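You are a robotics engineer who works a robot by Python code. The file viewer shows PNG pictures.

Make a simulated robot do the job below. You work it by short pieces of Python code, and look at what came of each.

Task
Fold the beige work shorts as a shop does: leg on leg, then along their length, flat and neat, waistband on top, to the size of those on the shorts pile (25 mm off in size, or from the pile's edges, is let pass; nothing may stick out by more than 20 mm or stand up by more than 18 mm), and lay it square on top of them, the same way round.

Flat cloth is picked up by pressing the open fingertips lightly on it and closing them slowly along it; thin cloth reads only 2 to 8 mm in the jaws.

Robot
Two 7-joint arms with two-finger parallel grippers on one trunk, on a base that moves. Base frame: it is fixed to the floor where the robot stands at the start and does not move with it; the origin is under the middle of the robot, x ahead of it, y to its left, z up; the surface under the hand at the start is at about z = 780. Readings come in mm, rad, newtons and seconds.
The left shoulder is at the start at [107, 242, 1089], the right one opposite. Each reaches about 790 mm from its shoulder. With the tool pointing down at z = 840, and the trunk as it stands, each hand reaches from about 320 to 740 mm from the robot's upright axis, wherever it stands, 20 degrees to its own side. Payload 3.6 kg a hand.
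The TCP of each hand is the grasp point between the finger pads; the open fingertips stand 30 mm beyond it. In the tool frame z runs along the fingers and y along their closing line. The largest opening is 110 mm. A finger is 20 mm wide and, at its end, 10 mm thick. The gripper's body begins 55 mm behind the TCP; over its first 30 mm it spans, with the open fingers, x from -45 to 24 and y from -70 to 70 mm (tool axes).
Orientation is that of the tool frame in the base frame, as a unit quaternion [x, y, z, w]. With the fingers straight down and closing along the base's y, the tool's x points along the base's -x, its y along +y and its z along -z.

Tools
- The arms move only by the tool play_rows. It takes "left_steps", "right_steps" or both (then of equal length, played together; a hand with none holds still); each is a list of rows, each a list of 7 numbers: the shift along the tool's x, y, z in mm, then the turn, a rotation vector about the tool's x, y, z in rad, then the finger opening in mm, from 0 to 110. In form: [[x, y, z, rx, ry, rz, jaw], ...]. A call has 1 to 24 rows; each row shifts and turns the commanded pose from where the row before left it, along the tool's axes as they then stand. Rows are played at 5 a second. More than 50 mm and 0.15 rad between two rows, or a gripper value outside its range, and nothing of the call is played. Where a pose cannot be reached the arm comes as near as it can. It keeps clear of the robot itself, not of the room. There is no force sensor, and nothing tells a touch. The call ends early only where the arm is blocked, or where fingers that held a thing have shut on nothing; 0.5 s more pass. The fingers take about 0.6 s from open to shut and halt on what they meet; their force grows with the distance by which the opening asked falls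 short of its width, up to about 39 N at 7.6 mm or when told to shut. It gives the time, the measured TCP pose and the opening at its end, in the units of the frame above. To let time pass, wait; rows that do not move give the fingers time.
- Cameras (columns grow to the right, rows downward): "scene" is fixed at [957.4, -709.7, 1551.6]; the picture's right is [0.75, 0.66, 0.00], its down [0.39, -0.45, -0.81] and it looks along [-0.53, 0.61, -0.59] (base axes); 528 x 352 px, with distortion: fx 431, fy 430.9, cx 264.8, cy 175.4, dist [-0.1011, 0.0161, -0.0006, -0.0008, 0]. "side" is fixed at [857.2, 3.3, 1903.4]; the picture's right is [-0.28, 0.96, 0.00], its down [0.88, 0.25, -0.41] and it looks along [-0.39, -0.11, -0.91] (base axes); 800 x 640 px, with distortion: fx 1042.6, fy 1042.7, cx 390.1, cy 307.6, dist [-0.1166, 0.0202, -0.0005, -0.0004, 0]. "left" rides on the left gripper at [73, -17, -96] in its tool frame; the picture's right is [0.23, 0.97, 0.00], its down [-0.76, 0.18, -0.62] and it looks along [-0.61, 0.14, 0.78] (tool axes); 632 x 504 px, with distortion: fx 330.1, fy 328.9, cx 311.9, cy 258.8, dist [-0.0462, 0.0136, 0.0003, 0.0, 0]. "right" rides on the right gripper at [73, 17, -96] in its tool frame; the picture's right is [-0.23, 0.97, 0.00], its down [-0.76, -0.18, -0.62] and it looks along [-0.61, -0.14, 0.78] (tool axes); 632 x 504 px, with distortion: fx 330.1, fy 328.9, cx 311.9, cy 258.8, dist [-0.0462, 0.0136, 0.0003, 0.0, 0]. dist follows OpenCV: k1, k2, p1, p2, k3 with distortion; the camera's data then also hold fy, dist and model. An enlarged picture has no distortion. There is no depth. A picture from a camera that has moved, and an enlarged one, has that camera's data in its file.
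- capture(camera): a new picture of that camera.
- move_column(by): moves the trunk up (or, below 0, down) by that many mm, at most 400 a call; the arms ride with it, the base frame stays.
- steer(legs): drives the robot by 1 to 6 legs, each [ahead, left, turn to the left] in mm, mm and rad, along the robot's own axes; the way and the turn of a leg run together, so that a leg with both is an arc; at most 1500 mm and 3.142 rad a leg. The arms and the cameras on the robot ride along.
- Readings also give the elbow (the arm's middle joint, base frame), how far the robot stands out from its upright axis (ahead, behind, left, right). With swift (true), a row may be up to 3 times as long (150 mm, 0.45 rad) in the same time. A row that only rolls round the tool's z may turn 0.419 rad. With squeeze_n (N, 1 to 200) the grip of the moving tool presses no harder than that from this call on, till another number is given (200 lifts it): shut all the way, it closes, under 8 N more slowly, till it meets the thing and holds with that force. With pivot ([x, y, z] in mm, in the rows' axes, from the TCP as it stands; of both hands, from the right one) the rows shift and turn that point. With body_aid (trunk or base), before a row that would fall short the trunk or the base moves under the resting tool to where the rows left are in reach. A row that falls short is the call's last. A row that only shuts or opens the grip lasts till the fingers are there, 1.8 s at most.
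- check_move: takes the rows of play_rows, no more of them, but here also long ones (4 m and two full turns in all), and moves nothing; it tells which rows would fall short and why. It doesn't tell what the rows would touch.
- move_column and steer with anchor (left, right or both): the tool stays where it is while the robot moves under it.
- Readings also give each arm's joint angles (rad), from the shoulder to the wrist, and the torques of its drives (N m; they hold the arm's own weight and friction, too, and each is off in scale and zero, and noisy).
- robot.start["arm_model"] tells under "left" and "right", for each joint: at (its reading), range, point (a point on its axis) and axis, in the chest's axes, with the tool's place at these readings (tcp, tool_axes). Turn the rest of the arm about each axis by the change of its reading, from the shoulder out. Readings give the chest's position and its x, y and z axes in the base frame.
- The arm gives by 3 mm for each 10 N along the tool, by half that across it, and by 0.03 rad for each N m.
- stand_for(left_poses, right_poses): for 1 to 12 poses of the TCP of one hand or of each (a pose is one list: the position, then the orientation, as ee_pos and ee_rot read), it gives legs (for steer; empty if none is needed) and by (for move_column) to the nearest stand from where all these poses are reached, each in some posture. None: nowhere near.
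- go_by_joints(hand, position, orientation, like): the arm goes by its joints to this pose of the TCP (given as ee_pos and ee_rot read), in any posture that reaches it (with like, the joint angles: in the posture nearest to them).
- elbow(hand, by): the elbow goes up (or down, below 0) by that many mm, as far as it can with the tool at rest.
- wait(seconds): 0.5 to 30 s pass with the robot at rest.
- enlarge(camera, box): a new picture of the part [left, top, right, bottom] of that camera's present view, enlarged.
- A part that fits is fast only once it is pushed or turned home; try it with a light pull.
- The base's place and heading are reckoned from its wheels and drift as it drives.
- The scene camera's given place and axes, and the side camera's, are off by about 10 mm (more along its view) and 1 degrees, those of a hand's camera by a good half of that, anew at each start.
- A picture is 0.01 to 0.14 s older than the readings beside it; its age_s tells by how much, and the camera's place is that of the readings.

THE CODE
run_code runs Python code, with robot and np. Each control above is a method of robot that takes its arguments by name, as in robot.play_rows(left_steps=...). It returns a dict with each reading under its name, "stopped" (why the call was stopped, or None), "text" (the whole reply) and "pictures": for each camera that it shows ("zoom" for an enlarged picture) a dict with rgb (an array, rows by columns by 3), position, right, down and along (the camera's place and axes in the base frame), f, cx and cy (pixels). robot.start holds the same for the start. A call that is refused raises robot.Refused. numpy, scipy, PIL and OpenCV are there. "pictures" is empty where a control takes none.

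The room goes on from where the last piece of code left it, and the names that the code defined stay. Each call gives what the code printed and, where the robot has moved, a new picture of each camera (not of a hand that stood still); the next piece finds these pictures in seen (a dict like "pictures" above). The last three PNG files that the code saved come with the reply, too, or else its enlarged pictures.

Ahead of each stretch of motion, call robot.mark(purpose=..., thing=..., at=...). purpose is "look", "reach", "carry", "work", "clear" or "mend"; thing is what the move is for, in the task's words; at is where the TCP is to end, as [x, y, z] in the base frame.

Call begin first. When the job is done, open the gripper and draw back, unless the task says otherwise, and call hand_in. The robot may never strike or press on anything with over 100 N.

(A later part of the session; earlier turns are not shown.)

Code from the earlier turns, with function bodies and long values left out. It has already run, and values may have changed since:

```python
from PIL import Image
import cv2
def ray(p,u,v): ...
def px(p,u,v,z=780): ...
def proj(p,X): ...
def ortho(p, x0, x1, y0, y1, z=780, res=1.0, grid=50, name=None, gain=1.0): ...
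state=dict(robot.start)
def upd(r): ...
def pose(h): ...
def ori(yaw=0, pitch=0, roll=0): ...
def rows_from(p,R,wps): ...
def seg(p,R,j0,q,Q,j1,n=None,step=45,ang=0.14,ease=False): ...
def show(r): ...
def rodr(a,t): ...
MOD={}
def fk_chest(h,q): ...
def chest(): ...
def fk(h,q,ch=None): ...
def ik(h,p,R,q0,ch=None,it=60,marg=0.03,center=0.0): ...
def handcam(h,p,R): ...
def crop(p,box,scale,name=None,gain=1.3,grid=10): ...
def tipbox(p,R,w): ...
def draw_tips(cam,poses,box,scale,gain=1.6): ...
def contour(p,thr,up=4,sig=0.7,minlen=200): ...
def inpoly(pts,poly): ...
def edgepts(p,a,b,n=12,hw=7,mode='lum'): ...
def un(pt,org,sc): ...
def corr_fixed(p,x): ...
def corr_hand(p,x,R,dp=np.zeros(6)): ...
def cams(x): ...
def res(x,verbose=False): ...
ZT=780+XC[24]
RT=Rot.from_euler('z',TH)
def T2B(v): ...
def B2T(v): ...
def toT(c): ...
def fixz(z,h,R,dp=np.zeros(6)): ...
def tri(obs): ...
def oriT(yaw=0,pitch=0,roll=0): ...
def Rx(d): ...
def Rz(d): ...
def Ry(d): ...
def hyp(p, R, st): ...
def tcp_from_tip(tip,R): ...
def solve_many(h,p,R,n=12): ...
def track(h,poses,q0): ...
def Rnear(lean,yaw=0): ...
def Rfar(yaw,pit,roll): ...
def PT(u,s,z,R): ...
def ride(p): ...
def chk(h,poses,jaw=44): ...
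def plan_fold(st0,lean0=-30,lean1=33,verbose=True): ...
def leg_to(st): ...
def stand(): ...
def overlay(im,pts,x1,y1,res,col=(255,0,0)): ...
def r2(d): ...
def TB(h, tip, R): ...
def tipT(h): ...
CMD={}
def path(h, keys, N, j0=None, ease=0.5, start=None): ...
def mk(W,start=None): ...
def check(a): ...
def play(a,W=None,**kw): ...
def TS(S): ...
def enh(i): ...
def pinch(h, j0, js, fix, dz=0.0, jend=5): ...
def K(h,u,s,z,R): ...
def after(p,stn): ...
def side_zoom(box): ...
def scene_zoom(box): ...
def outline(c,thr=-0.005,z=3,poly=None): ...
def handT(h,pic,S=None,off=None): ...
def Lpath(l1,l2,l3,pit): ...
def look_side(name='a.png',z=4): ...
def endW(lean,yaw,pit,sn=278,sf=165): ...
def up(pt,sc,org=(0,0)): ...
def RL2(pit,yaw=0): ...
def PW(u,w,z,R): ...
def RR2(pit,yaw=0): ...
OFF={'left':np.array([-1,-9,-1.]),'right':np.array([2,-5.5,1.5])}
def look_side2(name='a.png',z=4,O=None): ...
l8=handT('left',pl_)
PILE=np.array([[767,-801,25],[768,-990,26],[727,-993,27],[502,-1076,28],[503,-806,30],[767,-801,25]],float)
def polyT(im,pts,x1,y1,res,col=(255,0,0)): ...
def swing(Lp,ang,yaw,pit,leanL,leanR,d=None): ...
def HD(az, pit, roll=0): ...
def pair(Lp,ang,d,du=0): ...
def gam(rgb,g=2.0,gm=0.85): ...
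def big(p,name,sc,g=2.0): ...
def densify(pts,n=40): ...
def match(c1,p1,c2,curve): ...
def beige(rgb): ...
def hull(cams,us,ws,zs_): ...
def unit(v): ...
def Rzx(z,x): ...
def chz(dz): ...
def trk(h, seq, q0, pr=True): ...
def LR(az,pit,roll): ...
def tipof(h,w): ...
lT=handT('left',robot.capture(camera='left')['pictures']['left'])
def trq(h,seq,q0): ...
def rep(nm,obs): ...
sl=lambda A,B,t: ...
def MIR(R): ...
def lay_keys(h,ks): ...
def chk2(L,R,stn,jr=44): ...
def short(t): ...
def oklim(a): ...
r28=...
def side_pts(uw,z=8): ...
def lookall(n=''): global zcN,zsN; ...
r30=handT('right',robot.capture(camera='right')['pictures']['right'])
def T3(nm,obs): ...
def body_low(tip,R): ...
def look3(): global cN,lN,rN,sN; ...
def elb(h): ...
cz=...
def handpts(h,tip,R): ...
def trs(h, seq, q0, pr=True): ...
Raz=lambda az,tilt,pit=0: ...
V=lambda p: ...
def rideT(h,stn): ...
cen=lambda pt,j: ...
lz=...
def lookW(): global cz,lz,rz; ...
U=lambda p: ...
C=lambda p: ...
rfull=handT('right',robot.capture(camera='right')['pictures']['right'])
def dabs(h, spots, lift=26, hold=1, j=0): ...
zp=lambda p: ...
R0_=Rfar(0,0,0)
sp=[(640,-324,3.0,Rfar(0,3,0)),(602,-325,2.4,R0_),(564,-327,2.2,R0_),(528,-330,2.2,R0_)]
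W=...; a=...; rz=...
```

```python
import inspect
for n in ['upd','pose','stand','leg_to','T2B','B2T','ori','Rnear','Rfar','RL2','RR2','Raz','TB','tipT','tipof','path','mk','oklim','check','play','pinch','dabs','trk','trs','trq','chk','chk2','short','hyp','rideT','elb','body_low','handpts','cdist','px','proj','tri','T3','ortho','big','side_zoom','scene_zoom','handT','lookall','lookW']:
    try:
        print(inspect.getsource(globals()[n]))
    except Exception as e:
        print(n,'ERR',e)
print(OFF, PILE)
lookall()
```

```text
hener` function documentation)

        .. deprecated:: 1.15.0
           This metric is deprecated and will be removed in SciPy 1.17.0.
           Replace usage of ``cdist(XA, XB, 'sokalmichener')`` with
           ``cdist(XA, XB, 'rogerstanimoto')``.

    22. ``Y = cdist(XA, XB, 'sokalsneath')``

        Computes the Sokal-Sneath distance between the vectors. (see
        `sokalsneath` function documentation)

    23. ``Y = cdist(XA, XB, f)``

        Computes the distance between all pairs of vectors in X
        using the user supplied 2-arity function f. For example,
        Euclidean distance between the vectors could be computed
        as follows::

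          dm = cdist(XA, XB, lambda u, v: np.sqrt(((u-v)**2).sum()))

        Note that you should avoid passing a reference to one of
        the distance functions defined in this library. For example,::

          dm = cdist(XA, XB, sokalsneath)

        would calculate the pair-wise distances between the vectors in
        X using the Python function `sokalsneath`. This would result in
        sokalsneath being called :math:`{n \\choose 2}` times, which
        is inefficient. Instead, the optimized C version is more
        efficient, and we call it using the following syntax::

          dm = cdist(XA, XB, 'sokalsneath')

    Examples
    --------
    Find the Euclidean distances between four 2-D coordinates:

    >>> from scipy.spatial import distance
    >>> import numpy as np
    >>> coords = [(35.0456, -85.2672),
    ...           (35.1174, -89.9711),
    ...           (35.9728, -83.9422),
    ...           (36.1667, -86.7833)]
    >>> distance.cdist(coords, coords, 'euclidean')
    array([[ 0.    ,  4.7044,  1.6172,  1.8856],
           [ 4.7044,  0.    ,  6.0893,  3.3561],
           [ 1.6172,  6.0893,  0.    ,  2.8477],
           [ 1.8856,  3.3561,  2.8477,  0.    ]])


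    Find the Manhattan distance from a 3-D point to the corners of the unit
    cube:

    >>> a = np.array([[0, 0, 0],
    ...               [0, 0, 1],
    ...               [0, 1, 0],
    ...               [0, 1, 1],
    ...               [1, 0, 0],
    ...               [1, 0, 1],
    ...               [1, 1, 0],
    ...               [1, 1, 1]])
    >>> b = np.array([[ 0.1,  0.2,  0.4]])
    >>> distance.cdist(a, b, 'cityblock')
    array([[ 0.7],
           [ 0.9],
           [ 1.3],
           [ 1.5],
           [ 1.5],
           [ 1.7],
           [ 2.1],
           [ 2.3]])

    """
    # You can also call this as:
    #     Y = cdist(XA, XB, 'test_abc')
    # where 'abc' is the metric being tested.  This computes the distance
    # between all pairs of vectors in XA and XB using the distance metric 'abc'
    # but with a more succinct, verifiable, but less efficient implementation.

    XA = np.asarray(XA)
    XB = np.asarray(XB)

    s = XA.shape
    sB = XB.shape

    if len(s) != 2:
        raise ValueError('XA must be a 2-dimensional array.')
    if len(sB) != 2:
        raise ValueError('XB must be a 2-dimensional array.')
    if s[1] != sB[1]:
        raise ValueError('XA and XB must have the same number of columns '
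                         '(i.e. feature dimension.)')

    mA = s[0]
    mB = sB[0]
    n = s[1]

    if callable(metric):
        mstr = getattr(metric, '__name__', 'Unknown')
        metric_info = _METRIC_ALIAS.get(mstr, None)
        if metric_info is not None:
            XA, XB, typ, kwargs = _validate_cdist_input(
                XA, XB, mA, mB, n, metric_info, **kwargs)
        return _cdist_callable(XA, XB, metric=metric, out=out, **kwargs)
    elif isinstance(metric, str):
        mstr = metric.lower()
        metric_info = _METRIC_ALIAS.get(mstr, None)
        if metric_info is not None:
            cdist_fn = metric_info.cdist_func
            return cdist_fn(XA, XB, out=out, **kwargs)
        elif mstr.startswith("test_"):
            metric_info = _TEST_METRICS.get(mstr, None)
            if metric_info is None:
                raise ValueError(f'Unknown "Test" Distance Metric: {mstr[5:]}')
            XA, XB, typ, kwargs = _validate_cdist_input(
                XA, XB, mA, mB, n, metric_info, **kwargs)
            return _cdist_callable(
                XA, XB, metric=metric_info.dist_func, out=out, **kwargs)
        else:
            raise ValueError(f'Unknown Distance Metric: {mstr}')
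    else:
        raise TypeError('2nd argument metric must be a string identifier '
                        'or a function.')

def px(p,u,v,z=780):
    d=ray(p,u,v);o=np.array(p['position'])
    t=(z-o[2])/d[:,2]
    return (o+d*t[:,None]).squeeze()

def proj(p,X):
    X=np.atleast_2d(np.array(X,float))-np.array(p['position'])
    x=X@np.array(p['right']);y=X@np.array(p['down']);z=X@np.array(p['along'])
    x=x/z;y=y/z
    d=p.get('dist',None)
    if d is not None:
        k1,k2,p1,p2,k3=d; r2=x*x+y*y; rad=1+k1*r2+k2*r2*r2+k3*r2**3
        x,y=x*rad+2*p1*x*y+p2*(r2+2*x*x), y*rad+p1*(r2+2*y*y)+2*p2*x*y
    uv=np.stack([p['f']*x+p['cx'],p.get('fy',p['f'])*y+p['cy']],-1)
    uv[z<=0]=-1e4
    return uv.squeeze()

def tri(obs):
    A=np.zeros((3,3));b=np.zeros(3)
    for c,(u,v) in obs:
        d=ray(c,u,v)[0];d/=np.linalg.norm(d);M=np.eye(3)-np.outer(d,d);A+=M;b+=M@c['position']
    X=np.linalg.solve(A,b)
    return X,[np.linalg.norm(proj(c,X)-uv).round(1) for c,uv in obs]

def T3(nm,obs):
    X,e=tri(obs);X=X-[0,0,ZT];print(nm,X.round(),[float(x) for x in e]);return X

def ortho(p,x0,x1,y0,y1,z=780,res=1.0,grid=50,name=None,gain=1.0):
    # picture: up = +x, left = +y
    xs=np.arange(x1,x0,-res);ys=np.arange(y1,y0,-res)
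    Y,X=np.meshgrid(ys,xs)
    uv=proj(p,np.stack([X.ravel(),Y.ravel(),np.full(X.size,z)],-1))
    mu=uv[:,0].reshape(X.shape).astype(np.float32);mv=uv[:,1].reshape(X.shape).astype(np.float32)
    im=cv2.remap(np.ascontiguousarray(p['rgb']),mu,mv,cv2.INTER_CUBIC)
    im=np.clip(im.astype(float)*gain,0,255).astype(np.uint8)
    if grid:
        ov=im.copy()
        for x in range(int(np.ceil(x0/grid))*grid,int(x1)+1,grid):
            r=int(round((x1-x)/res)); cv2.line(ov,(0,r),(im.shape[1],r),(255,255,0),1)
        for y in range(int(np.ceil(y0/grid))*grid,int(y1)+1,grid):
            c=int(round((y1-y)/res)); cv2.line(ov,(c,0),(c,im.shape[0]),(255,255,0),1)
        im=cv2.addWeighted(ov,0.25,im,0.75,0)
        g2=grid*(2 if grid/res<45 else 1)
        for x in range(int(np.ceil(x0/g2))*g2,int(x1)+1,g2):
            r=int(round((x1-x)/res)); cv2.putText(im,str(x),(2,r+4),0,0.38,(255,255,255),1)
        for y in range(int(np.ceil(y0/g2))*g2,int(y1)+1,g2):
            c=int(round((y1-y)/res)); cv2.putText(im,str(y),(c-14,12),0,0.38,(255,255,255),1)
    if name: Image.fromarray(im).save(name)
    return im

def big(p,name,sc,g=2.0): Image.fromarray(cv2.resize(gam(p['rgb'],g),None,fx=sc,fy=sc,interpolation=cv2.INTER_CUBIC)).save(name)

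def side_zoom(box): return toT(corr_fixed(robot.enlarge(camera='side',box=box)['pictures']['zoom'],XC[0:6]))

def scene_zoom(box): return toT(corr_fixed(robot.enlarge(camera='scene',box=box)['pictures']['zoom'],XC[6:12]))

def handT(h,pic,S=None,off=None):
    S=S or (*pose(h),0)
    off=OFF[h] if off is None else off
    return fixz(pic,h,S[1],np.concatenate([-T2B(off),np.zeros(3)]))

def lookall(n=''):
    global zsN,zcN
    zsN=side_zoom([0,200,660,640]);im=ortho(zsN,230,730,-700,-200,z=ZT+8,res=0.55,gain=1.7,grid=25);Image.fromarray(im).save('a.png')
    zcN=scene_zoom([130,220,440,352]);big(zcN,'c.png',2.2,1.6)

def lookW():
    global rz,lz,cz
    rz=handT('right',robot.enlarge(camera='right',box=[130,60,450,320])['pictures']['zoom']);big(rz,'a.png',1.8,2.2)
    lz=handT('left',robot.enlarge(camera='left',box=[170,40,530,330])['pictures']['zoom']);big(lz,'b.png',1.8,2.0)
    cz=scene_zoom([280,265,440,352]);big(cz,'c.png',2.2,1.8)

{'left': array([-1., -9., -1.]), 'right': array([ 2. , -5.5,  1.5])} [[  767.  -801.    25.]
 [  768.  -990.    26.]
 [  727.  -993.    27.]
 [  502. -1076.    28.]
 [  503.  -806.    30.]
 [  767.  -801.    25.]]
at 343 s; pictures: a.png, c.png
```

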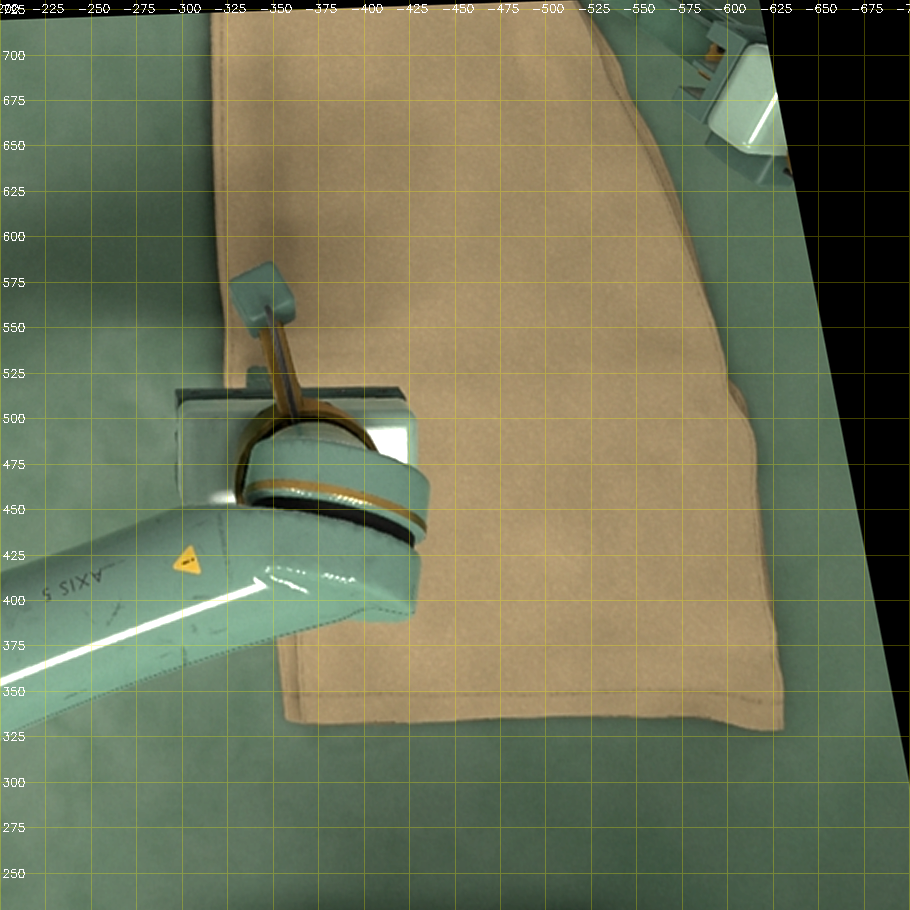

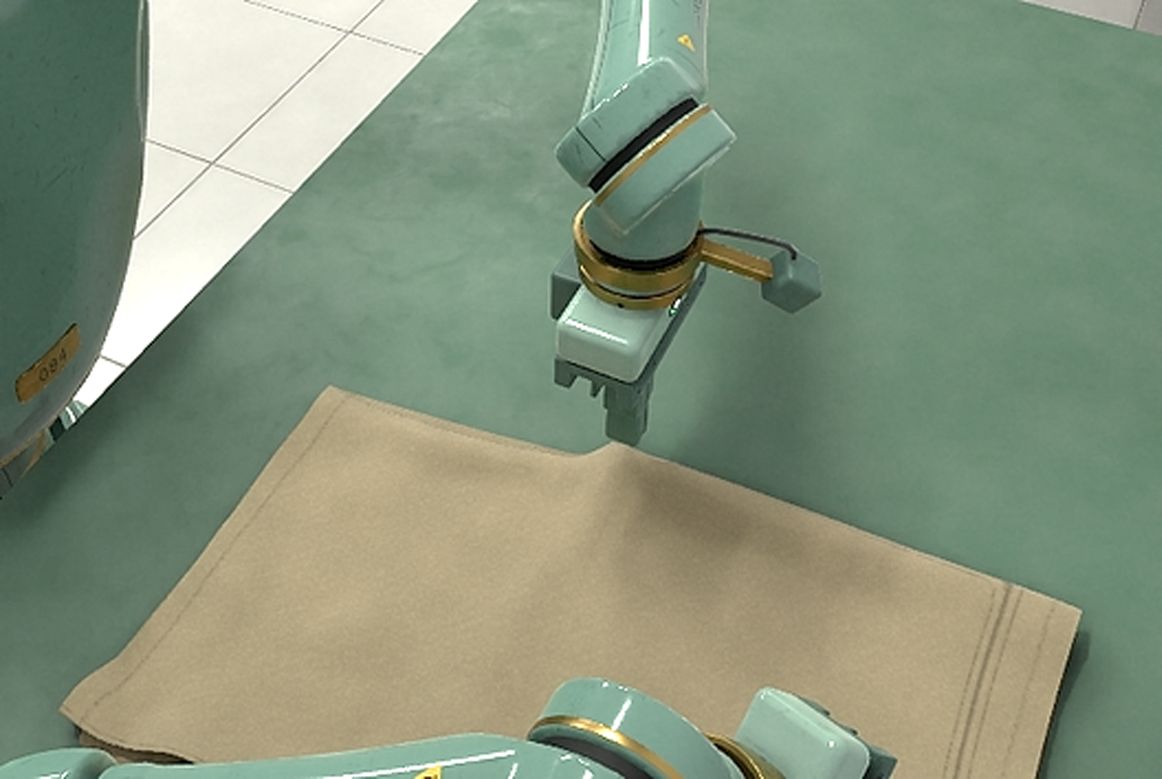

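```python
for h in('left','right'): print(h,MOD[h]['rng'].round(2).tolist())
print(state['trunk travel left (down, up)'],state['chest position'],state['stands out'],stand())
qL=state['left_joint angles'];qR=state['right_joint angles']
S0=tuple(stand());S1=(0,-785,-6)
def seqs(F,w0,w1,S1,pe=55):
    return [('above',(528,w0,40),F(0),S0),('pinch',(528,w0,3),F(0),S0),('lift',(560,w0,310),F(30),S0),('drive',(620,w1,310),F(40),S1),('far',(820,w1,310),F(60),S1),('down',(820,w1,200),F(60),S1),('p2',(725,w1,180),F(60),S1),('p3',(620,w1,110),F(58),S1),('end',(535,w1,45),F(pe),S1)]
print('left');_=trs('left',seqs(RL2,-360,-844,S1),qL)
print('right RR2');_=trs('right',seqs(RR2,-565,-1049,S1),qR)
print('right RL2');_=trs('right',seqs(RL2,-565,-1049,S1),qR)
```

```text
left [[-1.15, 2.97], [-0.4, 2.57], [-2.57, 2.57], [0.03, 2.51], [-2.86, 2.86], [-2.86, 2.86], [-3.0, 3.0]]
right [[-1.15, 2.97], [-0.4, 2.57], [-2.57, 2.57], [0.03, 2.51], [-2.86, 2.86], [-2.86, 2.86], [-3.0, 3.0]]
[-207.0, 556.0] [200.6, -403.9, 1093.8] [760.0, 300.0, 420.0, 400.0] [   6.4 -440.9    0.1]
left
above   [ 1.77  0.4  -1.66  1.66  2.07 -1.76  0.24] worst 0 elbow [ 412. -105.  291.] wrist [ 527. -369.  259.]
pinch   [ 1.68  0.39 -1.66  1.63  1.97 -1.73  0.21] worst 0 elbow [ 410. -107.  264.] wrist [ 527. -369.  222.]
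lift    [ 2.29  0.43 -1.51  1.78  2.18 -1.98  0.43] worst 0 elbow [376. -95. 442.] wrist [ 449. -369.  500.]
drive   [ 2.22  0.13 -1.54  1.46  1.9  -1.95  0.47] worst 0 elbow [ 420. -573.  431.] wrist [ 478. -853.  478.]
far     [ 1.99 -0.13 -1.46  0.63  1.13 -1.3  -0.21] worst 0 elbow [ 424. -655.  363.] wrist [ 628. -853.  419.]
down    [ 1.8  -0.07 -1.51  0.77  0.92 -1.24 -0.04] worst 0 elbow [ 435. -638.  303.] wrist [ 628. -853.  309.]
p2      [ 1.7   0.13 -1.47  1.38  0.93 -1.7   0.35] worst 0 elbow [ 443. -578.  274.] wrist [ 533. -853.  289.]
p3      [ 1.52  0.17 -1.51  1.75  0.97 -2.08  0.71] worst 0 elbow [ 433. -564.  218.] wrist [ 432. -853.  226.]
end     [ 1.34  0.14 -1.59  1.91  1.01 -2.34  0.97] worst 0 elbow [ 410. -569.  162.] wrist [ 354. -853.  170.]
right RR2
above   [ 1.76  0.56 -1.65  1.74 -2.19  1.78  2.19] worst 0 elbow [ 394. -824.  290.] wrist [ 530. -570.  262.]
pinch   [ 1.7   0.55 -1.68  1.71 -2.21  1.7   2.23] worst 0 elbow [ 393. -821.  272.] wrist [ 530. -570.  225.]
lift    [ 2.35  0.6  -1.59  1.86 -2.17  1.89  2.22] worst 0 elbow [ 350. -835.  447.] wrist [ 452. -570.  502.]
drive   [ 2.25  0.76 -1.6   1.72 -2.23  1.59  1.99] worst 0 elbow [  283. -1254.   409.] wrist [  481. -1054.   480.]
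far     [ 2.03  0.38 -1.58  0.94 -2.26  0.96  1.96] worst 0 elbow [  365. -1155.   369.] wrist [  632. -1054.   421.]
down    [ 1.86  0.42 -1.65  1.04 -2.43  0.8   2.23] worst 0 elbow [  366. -1169.   318.] wrist [  632. -1054.   311.]
p2      [ 1.81  0.71 -1.62  1.62 -2.79  1.06  2.46] worst 0 elbow [  318. -1243.   305.] wrist [  537. -1054.   292.]
p3      [ 2.2   0.77 -2.24  1.99 -2.83  0.98  2.97] worst 40 elbow [  288. -1261.   380.] wrist [  453. -1059.   253.]
end     [ 2.2   0.86 -2.33  2.18 -2.83  1.03  2.97] worst 91 elbow [  267. -1281.   370.] wrist [  400. -1067.   227.]
right RL2
above   [ 1.9   0.55 -1.82  1.74 -2.02  1.62 -0.88] worst 0 elbow [ 396. -820.  322.] wrist [ 530. -570.  262.]
pinch   [ 1.82  0.53 -1.84  1.71 -2.06  1.55 -0.85] worst 0 elbow [ 398. -816.  301.] wrist [ 530. -570.  225.]
lift    [ 2.43  0.6  -1.69  1.86 -2.07  1.8  -0.88] worst 0 elbow [ 340. -834.  463.] wrist [ 452. -570.  502.]
drive   [ 2.31  0.76 -1.69  1.72 -2.17  1.53 -1.12] worst 0 elbow [  278. -1253.   421.] wrist [  481. -1054.   480.]
far     [ 2.06  0.38 -1.66  0.94 -2.2   0.93 -1.15] worst 0 elbow [  364. -1154.   377.] wrist [  632. -1054.   421.]
down    [ 1.91  0.42 -1.76  1.04 -2.37  0.75 -0.85] worst 0 elbow [  366. -1167.   330.] wrist [  632. -1054.   311.]
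p2      [ 1.96  0.69 -1.83  1.62 -2.73  0.97 -0.53] worst 0 elbow [  319. -1240.   337.] wrist [  537. -1054.   291.]
p3      [ 2.11  0.9  -2.1   2.01 -2.83  1.08 -0.35] worst 71 elbow [  265. -1286.   355.] wrist [  448. -1083.   260.]
end     [ 2.28  1.05 -2.4   2.22 -2.83  1.03 -0.29] worst 133 elbow [  217. -1313.   365.] wrist [  384. -1116.   233.]
at 343 s; pictures: none, as the robot has not moved
```

```python
pc=robot.capture(camera='scene')['pictures']['scene'];big(pc,'a.png',2.2,1.4)
ps=robot.capture(camera='side')['pictures']['side'];big(ps,'b.png',1.3,1.4)
pr=robot.capture(camera='right')['pictures']['right'];big(pr,'c.png',1.6,1.8)
print(robot.start['stands out'],robot.start['robot x, y, heading'])
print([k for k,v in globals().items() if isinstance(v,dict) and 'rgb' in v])
```

```text
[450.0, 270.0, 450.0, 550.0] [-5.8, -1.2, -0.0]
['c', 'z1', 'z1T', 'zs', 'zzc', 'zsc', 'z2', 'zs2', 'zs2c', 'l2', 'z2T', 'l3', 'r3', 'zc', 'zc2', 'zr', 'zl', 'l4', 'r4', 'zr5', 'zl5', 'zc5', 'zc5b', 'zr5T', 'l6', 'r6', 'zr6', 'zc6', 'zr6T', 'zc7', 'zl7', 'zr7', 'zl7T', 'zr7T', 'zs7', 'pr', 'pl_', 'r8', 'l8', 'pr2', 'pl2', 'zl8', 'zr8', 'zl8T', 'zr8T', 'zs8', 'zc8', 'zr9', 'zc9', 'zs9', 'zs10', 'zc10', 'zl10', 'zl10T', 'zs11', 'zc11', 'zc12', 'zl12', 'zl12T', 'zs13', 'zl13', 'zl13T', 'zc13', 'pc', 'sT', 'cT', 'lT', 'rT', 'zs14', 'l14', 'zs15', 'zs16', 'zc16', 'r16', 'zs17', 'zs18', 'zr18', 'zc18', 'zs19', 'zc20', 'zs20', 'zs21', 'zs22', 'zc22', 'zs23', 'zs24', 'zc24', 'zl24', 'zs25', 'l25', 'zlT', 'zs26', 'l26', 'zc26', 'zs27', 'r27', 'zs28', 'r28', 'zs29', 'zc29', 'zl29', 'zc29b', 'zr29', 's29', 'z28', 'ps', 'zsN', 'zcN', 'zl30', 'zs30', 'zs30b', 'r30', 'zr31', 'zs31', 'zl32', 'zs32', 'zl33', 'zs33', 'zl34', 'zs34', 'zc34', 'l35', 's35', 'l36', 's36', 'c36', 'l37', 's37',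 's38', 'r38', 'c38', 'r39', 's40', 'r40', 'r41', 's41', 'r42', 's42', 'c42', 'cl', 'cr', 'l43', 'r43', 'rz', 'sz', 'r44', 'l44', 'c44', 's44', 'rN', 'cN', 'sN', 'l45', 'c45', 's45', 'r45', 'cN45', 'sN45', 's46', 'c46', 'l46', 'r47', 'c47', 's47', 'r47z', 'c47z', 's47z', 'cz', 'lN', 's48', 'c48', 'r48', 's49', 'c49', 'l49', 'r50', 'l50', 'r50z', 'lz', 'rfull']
at 343 s; pictures: a.png, b.png, c.png
```

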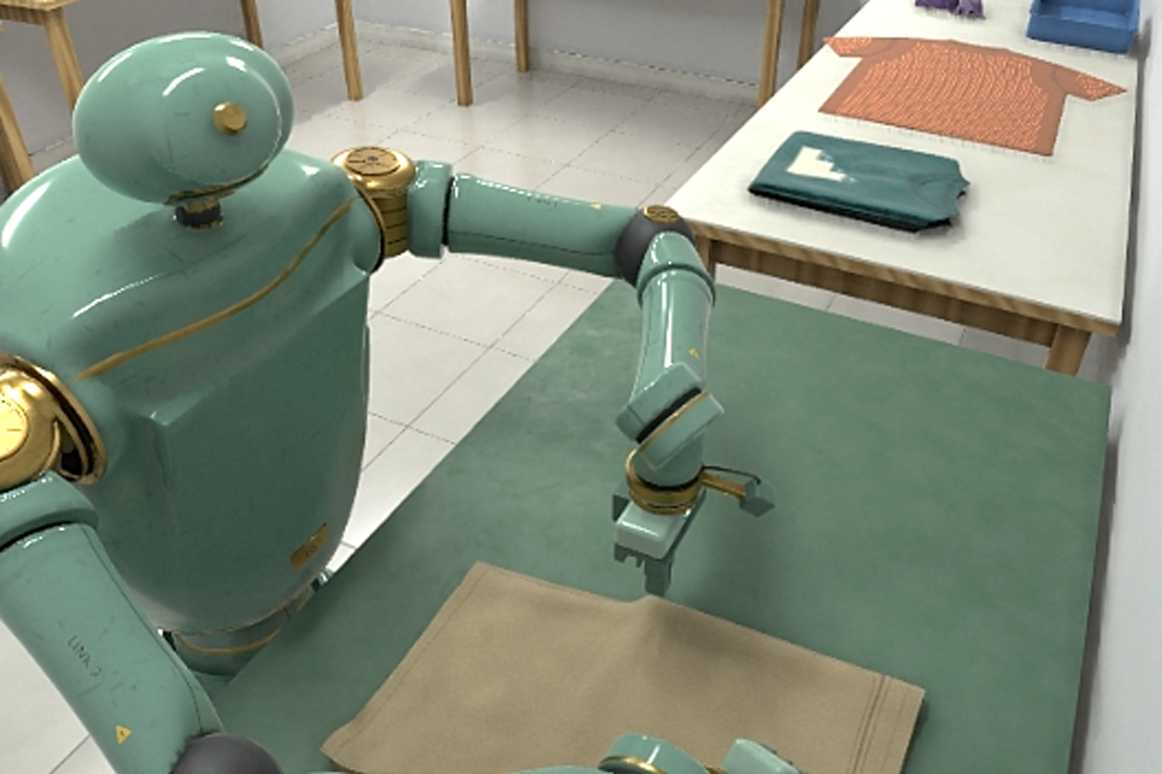

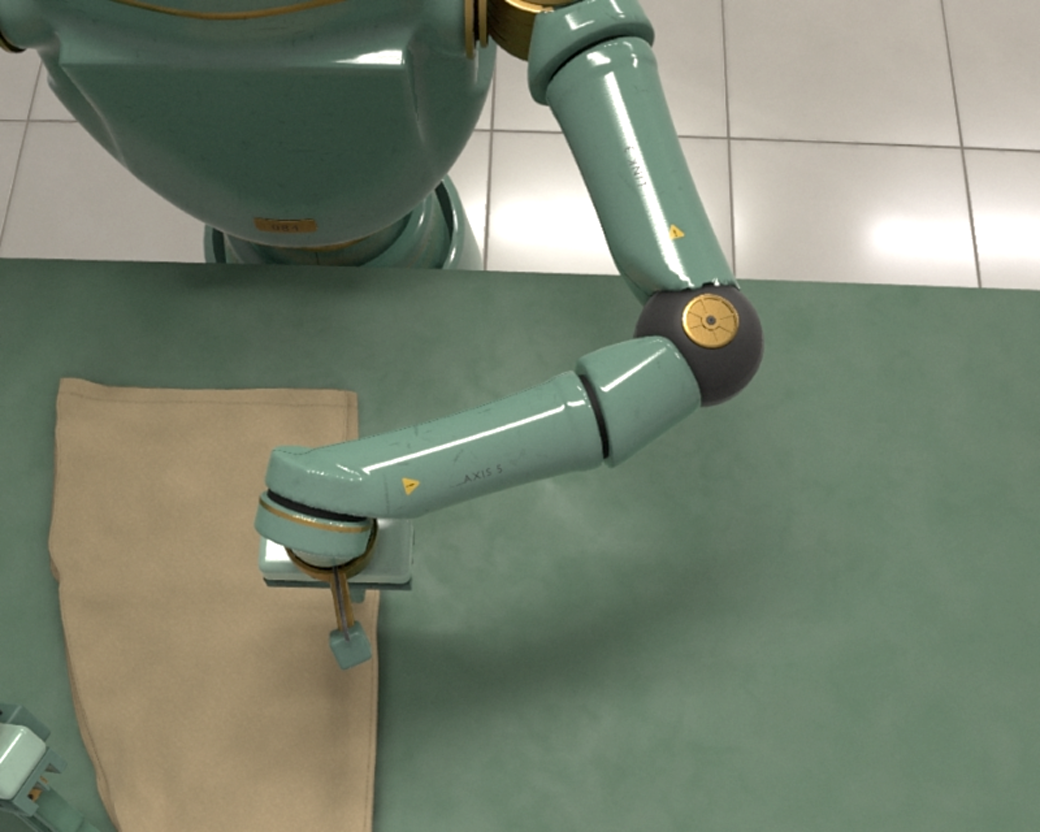

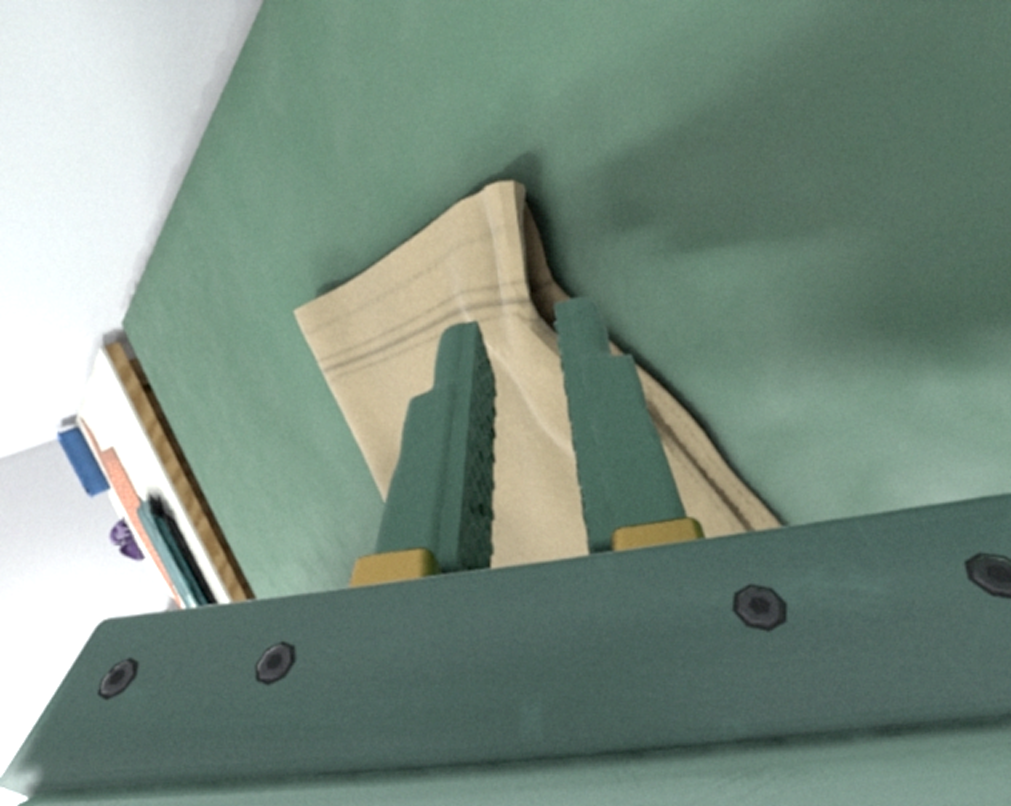

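```python
names=[k for k,v in globals().items() if isinstance(v,dict) and 'rgb' in v and 'position' in v]
test={'pile':(630,-930,ZT+30),'rightfloor':(0,-1300,300),'leg':(230,-1150,500),'rt':(300,-1300,ZT+200)}
for k in names:
    v=globals()[k];H,W_=v['rgb'].shape[:2];o=[]
    for tn,X in test.items():
        for fr,XX in(('T',X),('B',T2B(X))):
            uv=proj(v,XX)
            if 0<uv[0]<W_ and 0<uv[1]<H:o.append(tn+fr)
    if o: print(k,v['rgb'].shape,np.round(v['position']),o)
for k,v in robot.start['pictures'].items(): print(k,np.round(v['position']))
im=np.concatenate([gam(robot.start['pictures'][k]['rgb'],1.6) for k in('left','right')],1);Image.fromarray(im).save('a.png')
```

```text
z1 (504, 632, 3) [ 485. -459. 1138.] ['pileB']
z1T (504, 632, 3) [ 353. -569. 1130.] ['pileT', 'legB']
z2 (504, 632, 3) [ 602. -435. 1138.] ['pileB']
z2T (504, 632, 3) [ 475. -572. 1130.] ['pileT', 'legB']
l3 (504, 632, 3) [363. 185. 914.] ['pileT', 'pileB', 'rightfloorT', 'rightfloorB', 'legT', 'legB', 'rtT', 'rtB']
l4 (504, 632, 3) [ 352. -412. 1127.] ['rightfloorT', 'rightfloorB', 'legT', 'legB']
l6 (504, 632, 3) [ 506. -214.  971.] ['pileB', 'rightfloorT', 'rightfloorB', 'legT', 'legB']
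zl7T (504, 632, 3) [ 478. -212. 1203.] ['pileB', 'rightfloorB', 'legB']
pl_ (504, 632, 3) [ 652. -466. 1201.] ['pileT', 'pileB', 'rightfloorB', 'legB', 'rtB']
r8 (504, 632, 3) [ 445. -955. 1200.] ['pileT', 'pileB']
l8 (504, 632, 3) [ 520. -603. 1203.] ['pileT', 'pileB', 'rightfloorT', 'rightfloorB', 'legT', 'legB', 'rtT', 'rtB']
pr2 (504, 632, 3) [ 661. -823. 1205.] ['pileB']
pl2 (504, 632, 3) [ 652. -466. 1201.] ['pileT', 'pileB', 'rightfloorB', 'legB', 'rtB']
zl8 (504, 632, 3) [ 652. -466. 1201.] ['pileB']
zr8 (504, 632, 3) [ 661. -823. 1205.] ['pileB']
zl8T (504, 632, 3) [ 520. -603. 1203.] ['pileT', 'rightfloorB', 'legB']
zr8T (504, 632, 3) [ 445. -955. 1200.] ['pileT', 'pileB']
zl10 (504, 632, 3) [ 365.  148. 1180.] ['pileT', 'pileB', 'rtT', 'rtB']
zl10T (504, 632, 3) [ 393.   64. 1182.] ['pileT', 'pileB', 'rtT', 'rtB']
zl12 (504, 632, 3) [ 365.  148. 1180.] ['rtB']
zl12T (504, 632, 3) [ 393.   64. 1182.] ['rtT', 'rtB']
lT (504, 632, 3) [ 426. -127. 1546.] ['pileT', 'pileB', 'rightfloorT', 'rightfloorB', 'legT', 'legB', 'rtT', 'rtB']
rT (504, 632, 3) [ 478. -348. 1532.] ['pileB']
zl24 (504, 632, 3) [745. -43. 902.] ['pileT', 'pileB', 'legB']
l25 (504, 632, 3) [ 742. -351.  992.] ['rightfloorB', 'legB']
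r28 (504, 632, 3) [ 424. -673. 1054.] ['rightfloorT', 'rightfloorB', 'legT', 'legB']
r30 (504, 632, 3) [ 530. -835. 1110.] ['pileT', 'rightfloorT', 'rightfloorB', 'legT', 'legB']
zl32 (504, 632, 3) [ 503. -352. 1000.] ['rightfloorT', 'rightfloorB', 'legT', 'legB']
zl33 (504, 632, 3) [ 564. -391.  899.] ['rightfloorT', 'rightfloorB', 'legT', 'legB']
zl34 (504, 632, 3) [ 456. -456.  867.] ['rightfloorT', 'rightfloorB', 'legT']
l35 (504, 632, 3) [ 408. -462.  871.] ['rightfloorT', 'rightfloorB', 'legT', 'legB']
l36 (504, 632, 3) [ 461. -466.  962.] ['rightfloorT', 'rightfloorB', 'legT', 'legB']
l37 (504, 632, 3) [ 523. -426.  914.] ['rightfloorT', 'rightfloorB', 'legT', 'legB']
cl (504, 632, 3) [ 671. -443.  989.] ['rightfloorT', 'rightfloorB']
l43 (504, 632, 3) [ 543. -587.  989.] ['rightfloorT']
lN (504, 632, 3) [ 552. -596. 1020.] ['rightfloorT', 'rightfloorB', 'legT', 'legB']
l49 (504, 632, 3) [ 303. -425.  850.] ['pileB']
l50 (504, 632, 3) [ 740. -247. 1000.] ['pileT', 'pileB', 'rightfloorB', 'legB']
scene [ 957. -710. 1552.]
right [ 271. -204. 1190.]
left [ 322.   96. 1193.]
side [ 857.    3. 1903.]
at 343 s; pictures: a.png
```

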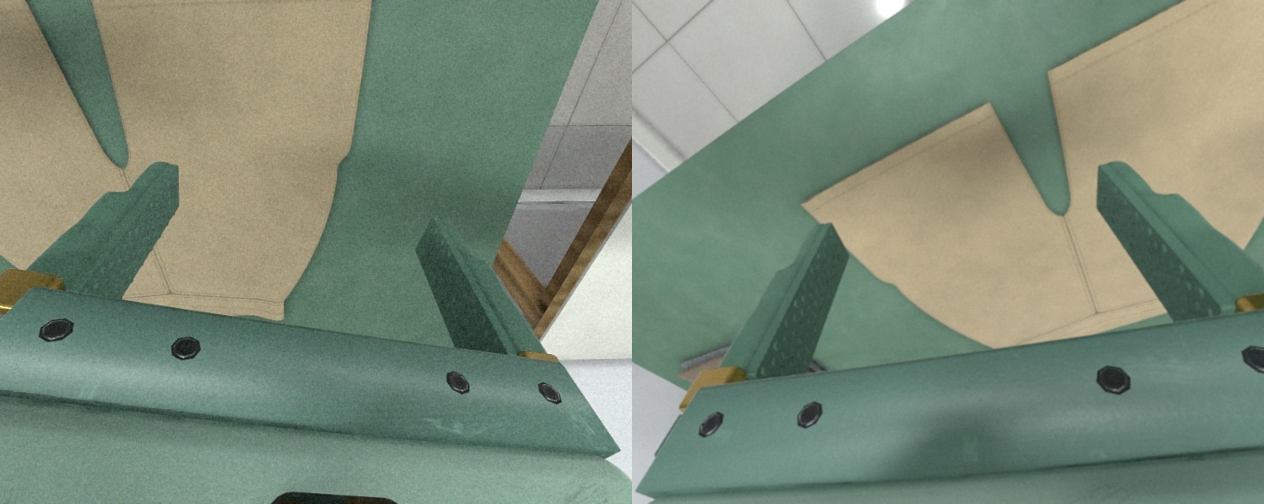

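```python
im=np.concatenate([np.concatenate([gam(globals()[k]['rgb'],1.6) for k in row],1) for row in(('l3','l8'),('r8','r30'))],0);Image.fromarray(im).save('a.png')
im=np.concatenate([np.concatenate([gam(globals()[k]['rgb'],1.6) for k in row],1) for row in(('l4','r28'),('lT','zr8T'))],0);Image.fromarray(im).save('b.png')
```

```text
at 343 s; pictures: a.png, b.png
```

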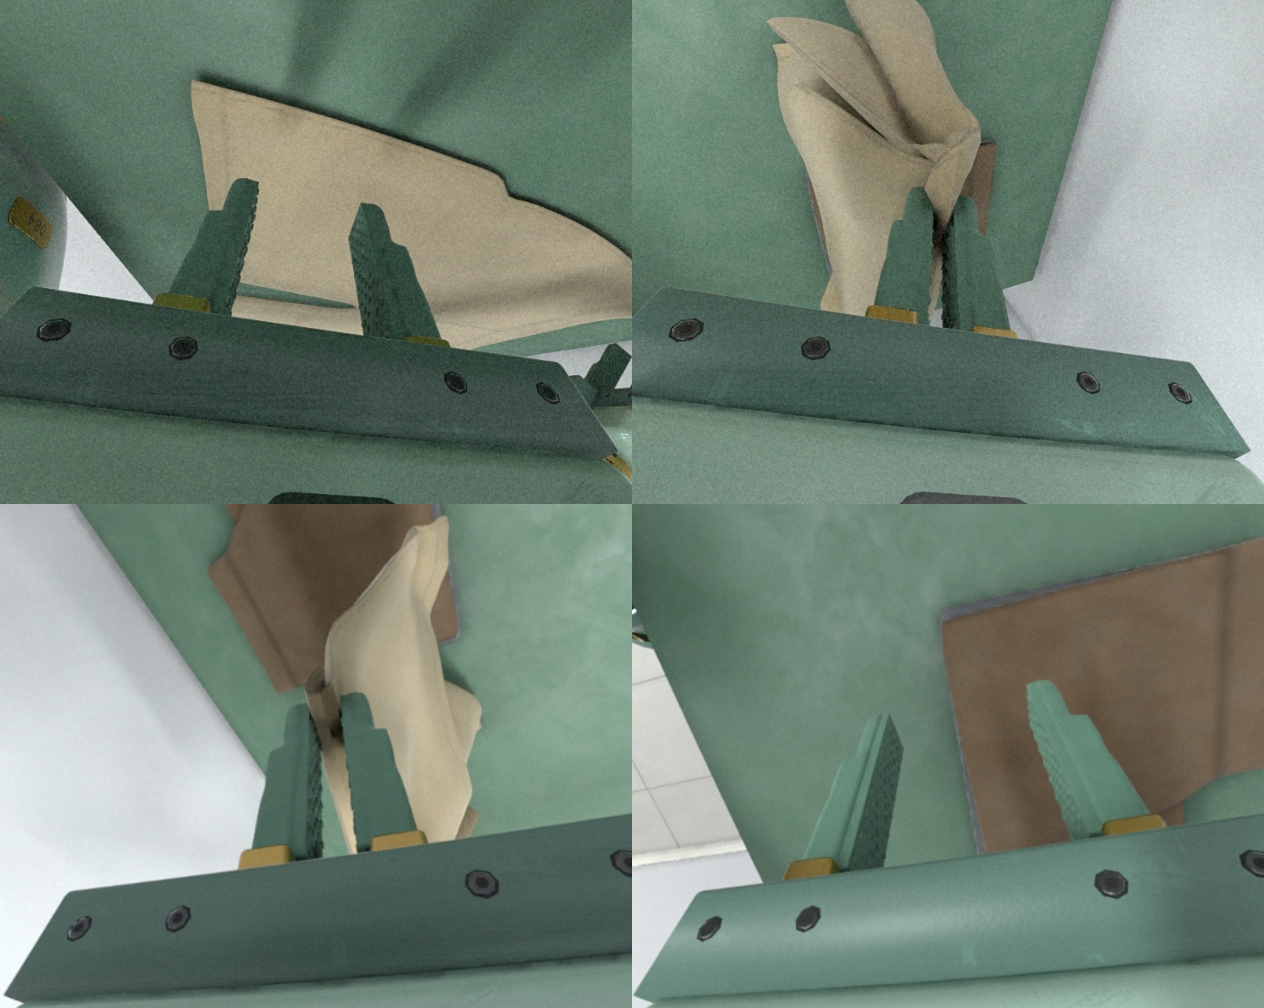

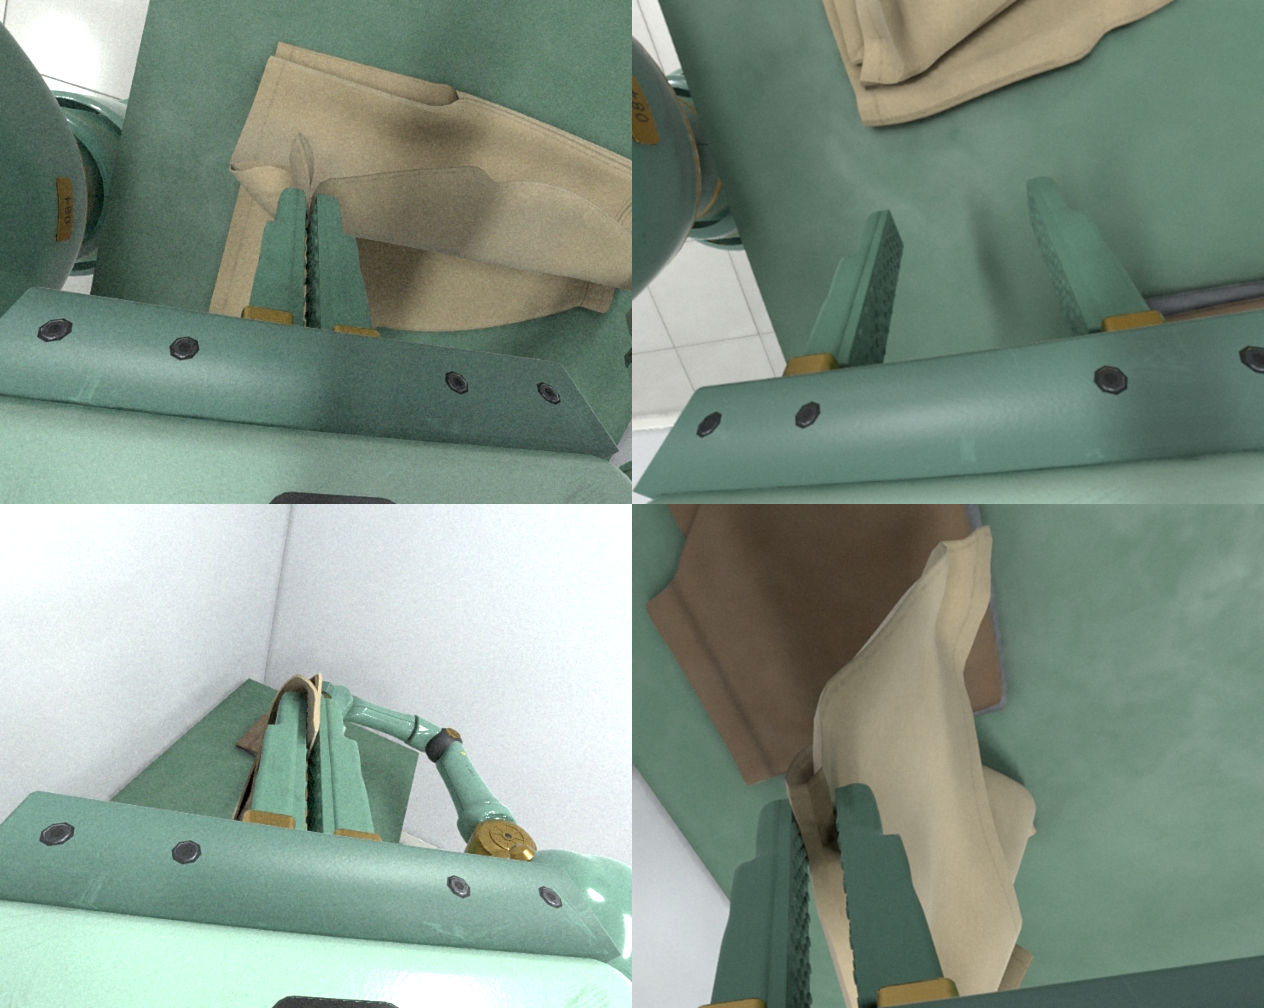

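```python
Image.fromarray(np.concatenate([cv2.resize(gam(r30['rgb'][260:420,0:200],1.0),None,fx=3,fy=3,interpolation=cv2.INTER_CUBIC),cv2.resize(gam(r28['rgb'][340:500,0:200],1.0),None,fx=3,fy=3,interpolation=cv2.INTER_CUBIC)],1)).save('a.png')
print(px(r30,np.array([5,110]),np.array([349,344]),z=0).round())
print(px(r28,np.array([5,50]),np.array([415,411]),z=0).round())
print(px(lT,np.array([408,440]),np.array([331,345]),z=0).round())
print(px(l8,np.array([403,371]),np.array([281,287]),z=ZT).round())
```

```text
[[-1118. -1353.     0.]
 [ -585. -1406.     0.]]
[[-1248. -1358.     0.]
 [-1007. -1364.     0.]]
[[  -79. -1436.     0.]
 [ -284. -1443.     0.]]
[[  932. -1192.   782.]
 [  841. -1178.   782.]]
at 343 s; pictures: a.png
```

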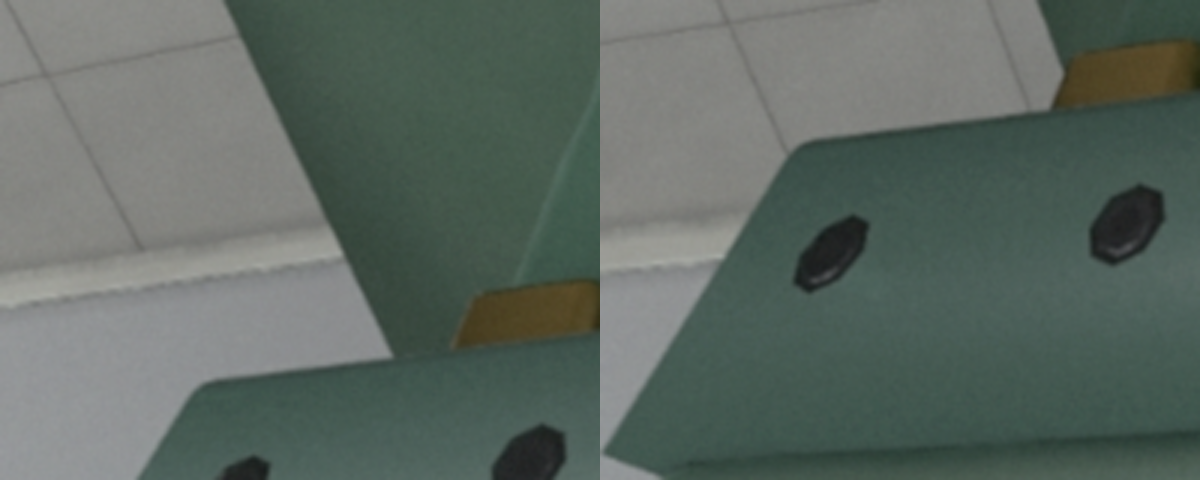

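```python
def scan(h,tip,R,stn,q0,n=200,seed=0):
    pb,Rb=TB(h,tip,R);p,Rb=hyp(B2T(pb),RT.inv()*Rb,stn);s0=stand()
    cv=lambda X:(Rz(stn[2]-s0[2]).apply(B2T(X)-[s0[0],s0[1],0])+[stn[0],stn[1],-ZT])
    rs=np.random.RandomState(seed);out=[]
    for i in range(n):
        q=np.array(q0)+rs.randn(7)*[.6,.3,.7,.2,.4,.3,.5]
        q=np.clip(q,MOD[h]['rng'][:,0]+.05,MOD[h]['rng'][:,1]-.05)
        q,e1,e2,pts=ik(h,p,Rb,q,it=30)
        if e1<1 and e2<0.005 and np.sign(q[5])==np.sign(q0[5]): out.append(np.concatenate([cv(pts[3]),q]))
    out=np.array(out)
    if len(out)==0: print('  none');return
    out=out[np.argsort(out[:,2])]
    last=-1e9
    for o in out:
        if o[2]-last>35 or o is out[-1]: print('  elbow',o[:3].round(),'q',o[3:].round(2));last=o[2]
    print('  top',out[-1][:3].round())
for stn in[(0,-785,-6),(0,-745,-12)]:
  for nm,tip,pit in[('p3',(620,-1049,110),58),('end55',(535,-1049,45),55),('end35',(535,-1049,45),35)]:
    print(stn,nm,'present branch');scan('right',tip,RL2(pit),stn,[1.5,0.9,-1.4,2.0,-2.7,1.3,-0.5],n=60)
stn=(0,-745,-12);print('other');scan('right',(535,-1049,45),RR2(55),stn,[1.5,0.9,-1.6,2.0,0.2,-1.3,-0.5],n=60)
```

```text
(0, -785, -6) p3 present branch
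  none
(0, -785, -6) end55 present branch
  none
(0, -785, -6) end35 present branch
  elbow [  247. -1293.   235.] q [ 1.43  0.95 -1.4   2.14 -2.83  1.53 -0.87]
  elbow [  256. -1295.   273.] q [ 1.67  0.96 -1.68  2.14 -2.75  1.4  -0.71]
  elbow [  266. -1290.   314.] q [ 1.9   0.92 -1.96  2.14 -2.68  1.27 -0.55]
  elbow [  276. -1279.   351.] q [ 2.09  0.86 -2.19  2.14 -2.63  1.14 -0.39]
  top [  284. -1264.   381.]
(0, -745, -12) p3 present branch
  none
(0, -745, -12) end55 present branch
  none
(0, -745, -12) end35 present branch
  elbow [  205. -1256.   198.] q [ 1.27  0.85 -1.16  2.02 -2.83  1.56 -1.13]
  elbow [  213. -1265.   236.] q [ 1.47  0.88 -1.42  2.02 -2.73  1.43 -0.97]
  elbow [  221. -1268.   275.] q [ 1.68  0.89 -1.68  2.02 -2.65  1.29 -0.81]
  elbow [  230. -1264.   313.] q [ 1.89  0.86 -1.93  2.02 -2.58  1.16 -0.66]
  elbow [  240. -1253.   349.] q [ 2.06  0.79 -2.15  2.02 -2.53  1.02 -0.5 ]
  elbow [  251. -1235.   387.] q [ 2.22  0.7  -2.37  2.02 -2.49  0.87 -0.32]
  top [  252. -1234.   389.]
other
  elbow [  121. -1062.     6.] q [ 0.4   0.15 -0.14  2.16  0.64 -1.58 -1.06]
  elbow [  123. -1176.    54.] q [ 0.53  0.56 -0.46  2.16  0.67 -1.45 -0.64]
  elbow [  132. -1216.    90.] q [ 0.65  0.72 -0.64  2.16  0.66 -1.39 -0.46]
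  elbow [  143. -1243.   125.] q [ 0.8   0.83 -0.85  2.16  0.65 -1.34 -0.3 ]
  elbow [  156. -1263.   162.] q [ 1.    0.92 -1.09  2.16  0.62 -1.28 -0.15]
  elbow [  171. -1275.   201.] q [ 1.23  0.97 -1.36  2.16  0.59 -1.23  0.01]
  elbow [  190. -1280.   244.] q [ 1.52  0.97 -1.7   2.16  0.55 -1.18  0.19]
  elbow [  206. -1277.   280.] q [ 1.74  0.94 -1.97  2.16  0.52 -1.14  0.34]
  elbow [  227. -1265.   322.] q [ 1.97  0.85 -2.25  2.16  0.46 -1.11  0.54]
  top [  227. -1265.   322.]
at 343 s; pictures: none, as the robot has not moved
```

```python
S1=(0,-750,-11)
pA,RA=TB('right',(560,-575,120),RR2(0))
qB,e1,e2,_=ik('right',pA,RA,[1.8,.55,-1.7,1.7,1.1,-1.6,-0.9],center=0.1);print(qB.round(2),e1,e2)
print('right RR2 other');_=trs('right',seqs(RR2,-565,-1049,S1,60),qB)
print('left');_=trs('left',seqs(RL2,-360,-844,S1,60),qL)
for t in np.linspace(0,1,11):
    q=np.array(qR)*(1-t)+qB*t;p,Rm,pts,_=fk('right',q)
    print(round(t,1),'tip',(B2T(p+Rm@[0,0,30])-[0,0,ZT]).round(),'dir',B2T(Rm[:,2]).round(2),'elbow',(B2T(pts[3])-[0,0,ZT]).round())
for j in robot.start['arm_model']['right']['joints'] if 'joints' in robot.start['arm_model']['right'] else robot.start['arm_model']['right'].items(): print(j)
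```

```text
[ 1.92  0.54 -1.6   1.6   2.28 -1.94  0.12] 0.009740824272170514 5.2809452180843925e-05
right RR2 other
above   [ 1.74  0.56 -1.62  1.73  2.06 -1.81  0.17] worst 0 elbow [ 393. -824.  285.] wrist [ 530. -570.  262.]
pinch   [ 1.65  0.56 -1.62  1.71  1.96 -1.76  0.14] worst 0 elbow [ 391. -822.  260.] wrist [ 530. -570.  225.]
lift    [ 2.27  0.6  -1.49  1.86  2.19 -2.    0.34] worst 0 elbow [ 359. -835.  430.] wrist [ 452. -570.  502.]
drive   [ 1.99  0.67 -1.26  1.61  1.8  -1.77 -0.29] worst 0 elbow [  279. -1225.   362.] wrist [  481. -1054.   480.]
far     [ 1.88  0.19 -1.13  0.68  1.23 -1.03 -0.98] worst 0 elbow [  358. -1098.   338.] wrist [  632. -1054.   422.]
down    [ 1.68  0.25 -1.18  0.82  1.05 -0.87 -0.87] worst 0 elbow [  352. -1117.   276.] wrist [  632. -1054.   312.]
p2      [ 1.53  0.58 -1.17  1.5   0.92 -1.13 -0.46] worst 0 elbow [  295. -1204.   239.] wrist [  537. -1054.   292.]
p3      [ 1.3   0.81 -1.18  1.94  0.77 -1.25 -0.2 ] worst 0 elbow [  226. -1252.   201.] wrist [  436. -1054.   228.]
end     [ 1.02  0.97 -1.19  2.19  0.43 -1.22 -0.01] worst 0 elbow [  158. -1273.   172.] wrist [  347. -1054.   157.]
left
above   [ 1.77  0.4  -1.66  1.66  2.07 -1.76  0.24] worst 0 elbow [ 412. -105.  291.] wrist [ 527. -369.  259.]
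pinch   [ 1.68  0.39 -1.66  1.63  1.97 -1.73  0.21] worst 0 elbow [ 410. -107.  264.] wrist [ 527. -369.  222.]
lift    [ 2.29  0.43 -1.51  1.78  2.18 -1.98  0.43] worst 0 elbow [376. -95. 442.] wrist [ 449. -369.  500.]
drive   [ 2.24  0.15 -1.58  1.45  1.93 -1.98  0.54] worst 0 elbow [ 435. -570.  436.] wrist [ 478. -853.  478.]
far     [ 2.   -0.06 -1.49  0.69  1.14 -1.37 -0.12] worst 0 elbow [ 441. -639.  365.] wrist [ 628. -853.  419.]
down    [ 1.8  -0.01 -1.53  0.82  0.93 -1.31  0.04] worst 0 elbow [ 452. -623.  304.] wrist [ 628. -853.  309.]
p2      [ 1.71  0.16 -1.48  1.39  0.96 -1.77  0.42] worst 0 elbow [ 461. -573.  276.] wrist [ 533. -853.  289.]
p3      [ 1.54  0.18 -1.52  1.73  1.03 -2.15  0.8 ] worst 0 elbow [ 452. -564.  222.] wrist [ 432. -853.  226.]
end     [ 1.32  0.13 -1.62  1.87  0.99 -2.46  1.11] worst 0 elbow [ 423. -575.  156.] wrist [ 344. -853.  154.]
0.0 tip [ 748. -524.   64.] dir [ 0.44  0.54 -0.72] elbow [ 389. -756.  175.]
0.1 tip [ 751. -461.  153.] dir [ 0.47  0.77 -0.43] elbow [ 395. -762.  191.]
0.2 tip [ 749. -429.  244.] dir [ 0.5   0.86 -0.11] elbow [ 399. -767.  208.]
0.3 tip [ 755. -429.  318.] dir [0.56 0.82 0.14] elbow [ 403. -773.  224.]
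0.4 tip [ 773. -448.  358.] dir [0.68 0.68 0.25] elbow [ 405. -779.  240.]
0.5 tip [ 795. -475.  356.] dir [0.83 0.53 0.18] elbow [ 406. -785.  256.]
0.6 tip [ 805. -498.  314.] dir [ 0.92  0.4  -0.05] elbow [ 406. -791.  272.]
0.7 tip [ 786. -516.  249.] dir [ 0.88  0.3  -0.38] elbow [ 405. -798.  288.]
0.8 tip [ 732. -533.  183.] dir [ 0.68  0.21 -0.7 ] elbow [ 403. -804.  304.]
0.9 tip [ 652. -554.  137.] dir [ 0.36  0.11 -0.92] elbow [ 400. -811.  319.]
1.0 tip [ 562. -580.  121.] dir [ 0.  0. -1.] elbow [ 396. -817.  334.]
('at', [2.25584, 0.9725, -1.27776, 2.26753, -1.85476, 2.40541, -2.6255])
('range', [[-1.15192, 2.96706], [-0.40143, 2.56563], [-2.56563, 2.56563], [0.03491, 2.51327], [-2.86234, 2.86234], [-2.86234, 2.86234], [-3.00197, 3.00197]])
('point', [[19.3, -173.6, 0.2], [19.3, -241.6, 0.2], [60.1, -319.0, 33.6], [167.9, -483.7, 132.6], [190.2, -405.1, 184.2], [199.9, -220.3, 248.2], [213.8, -220.4, 195.0]])
('axis', [[0.0, -1.0, 0.0001], [0.6331, -0.0001, -0.774], [0.436, -0.8262, 0.3567], [-0.7909, -0.1627, 0.5899], [0.0496, 0.9438, 0.3267], [-0.2904, 0.7506, -0.5935], [0.2512, -0.0018, -0.9679]])
('slides', [False, False, False, False, False, False, False])
('tcp', [247.7, -220.6, 64.3])
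('tool_axes', [[-0.9679, -0.0037, -0.2512], [-0.0031, 1.0, -0.0027], [0.2512, -0.0018, -0.9679]])
at 343 s; pictures: none, as the robot has not moved
```

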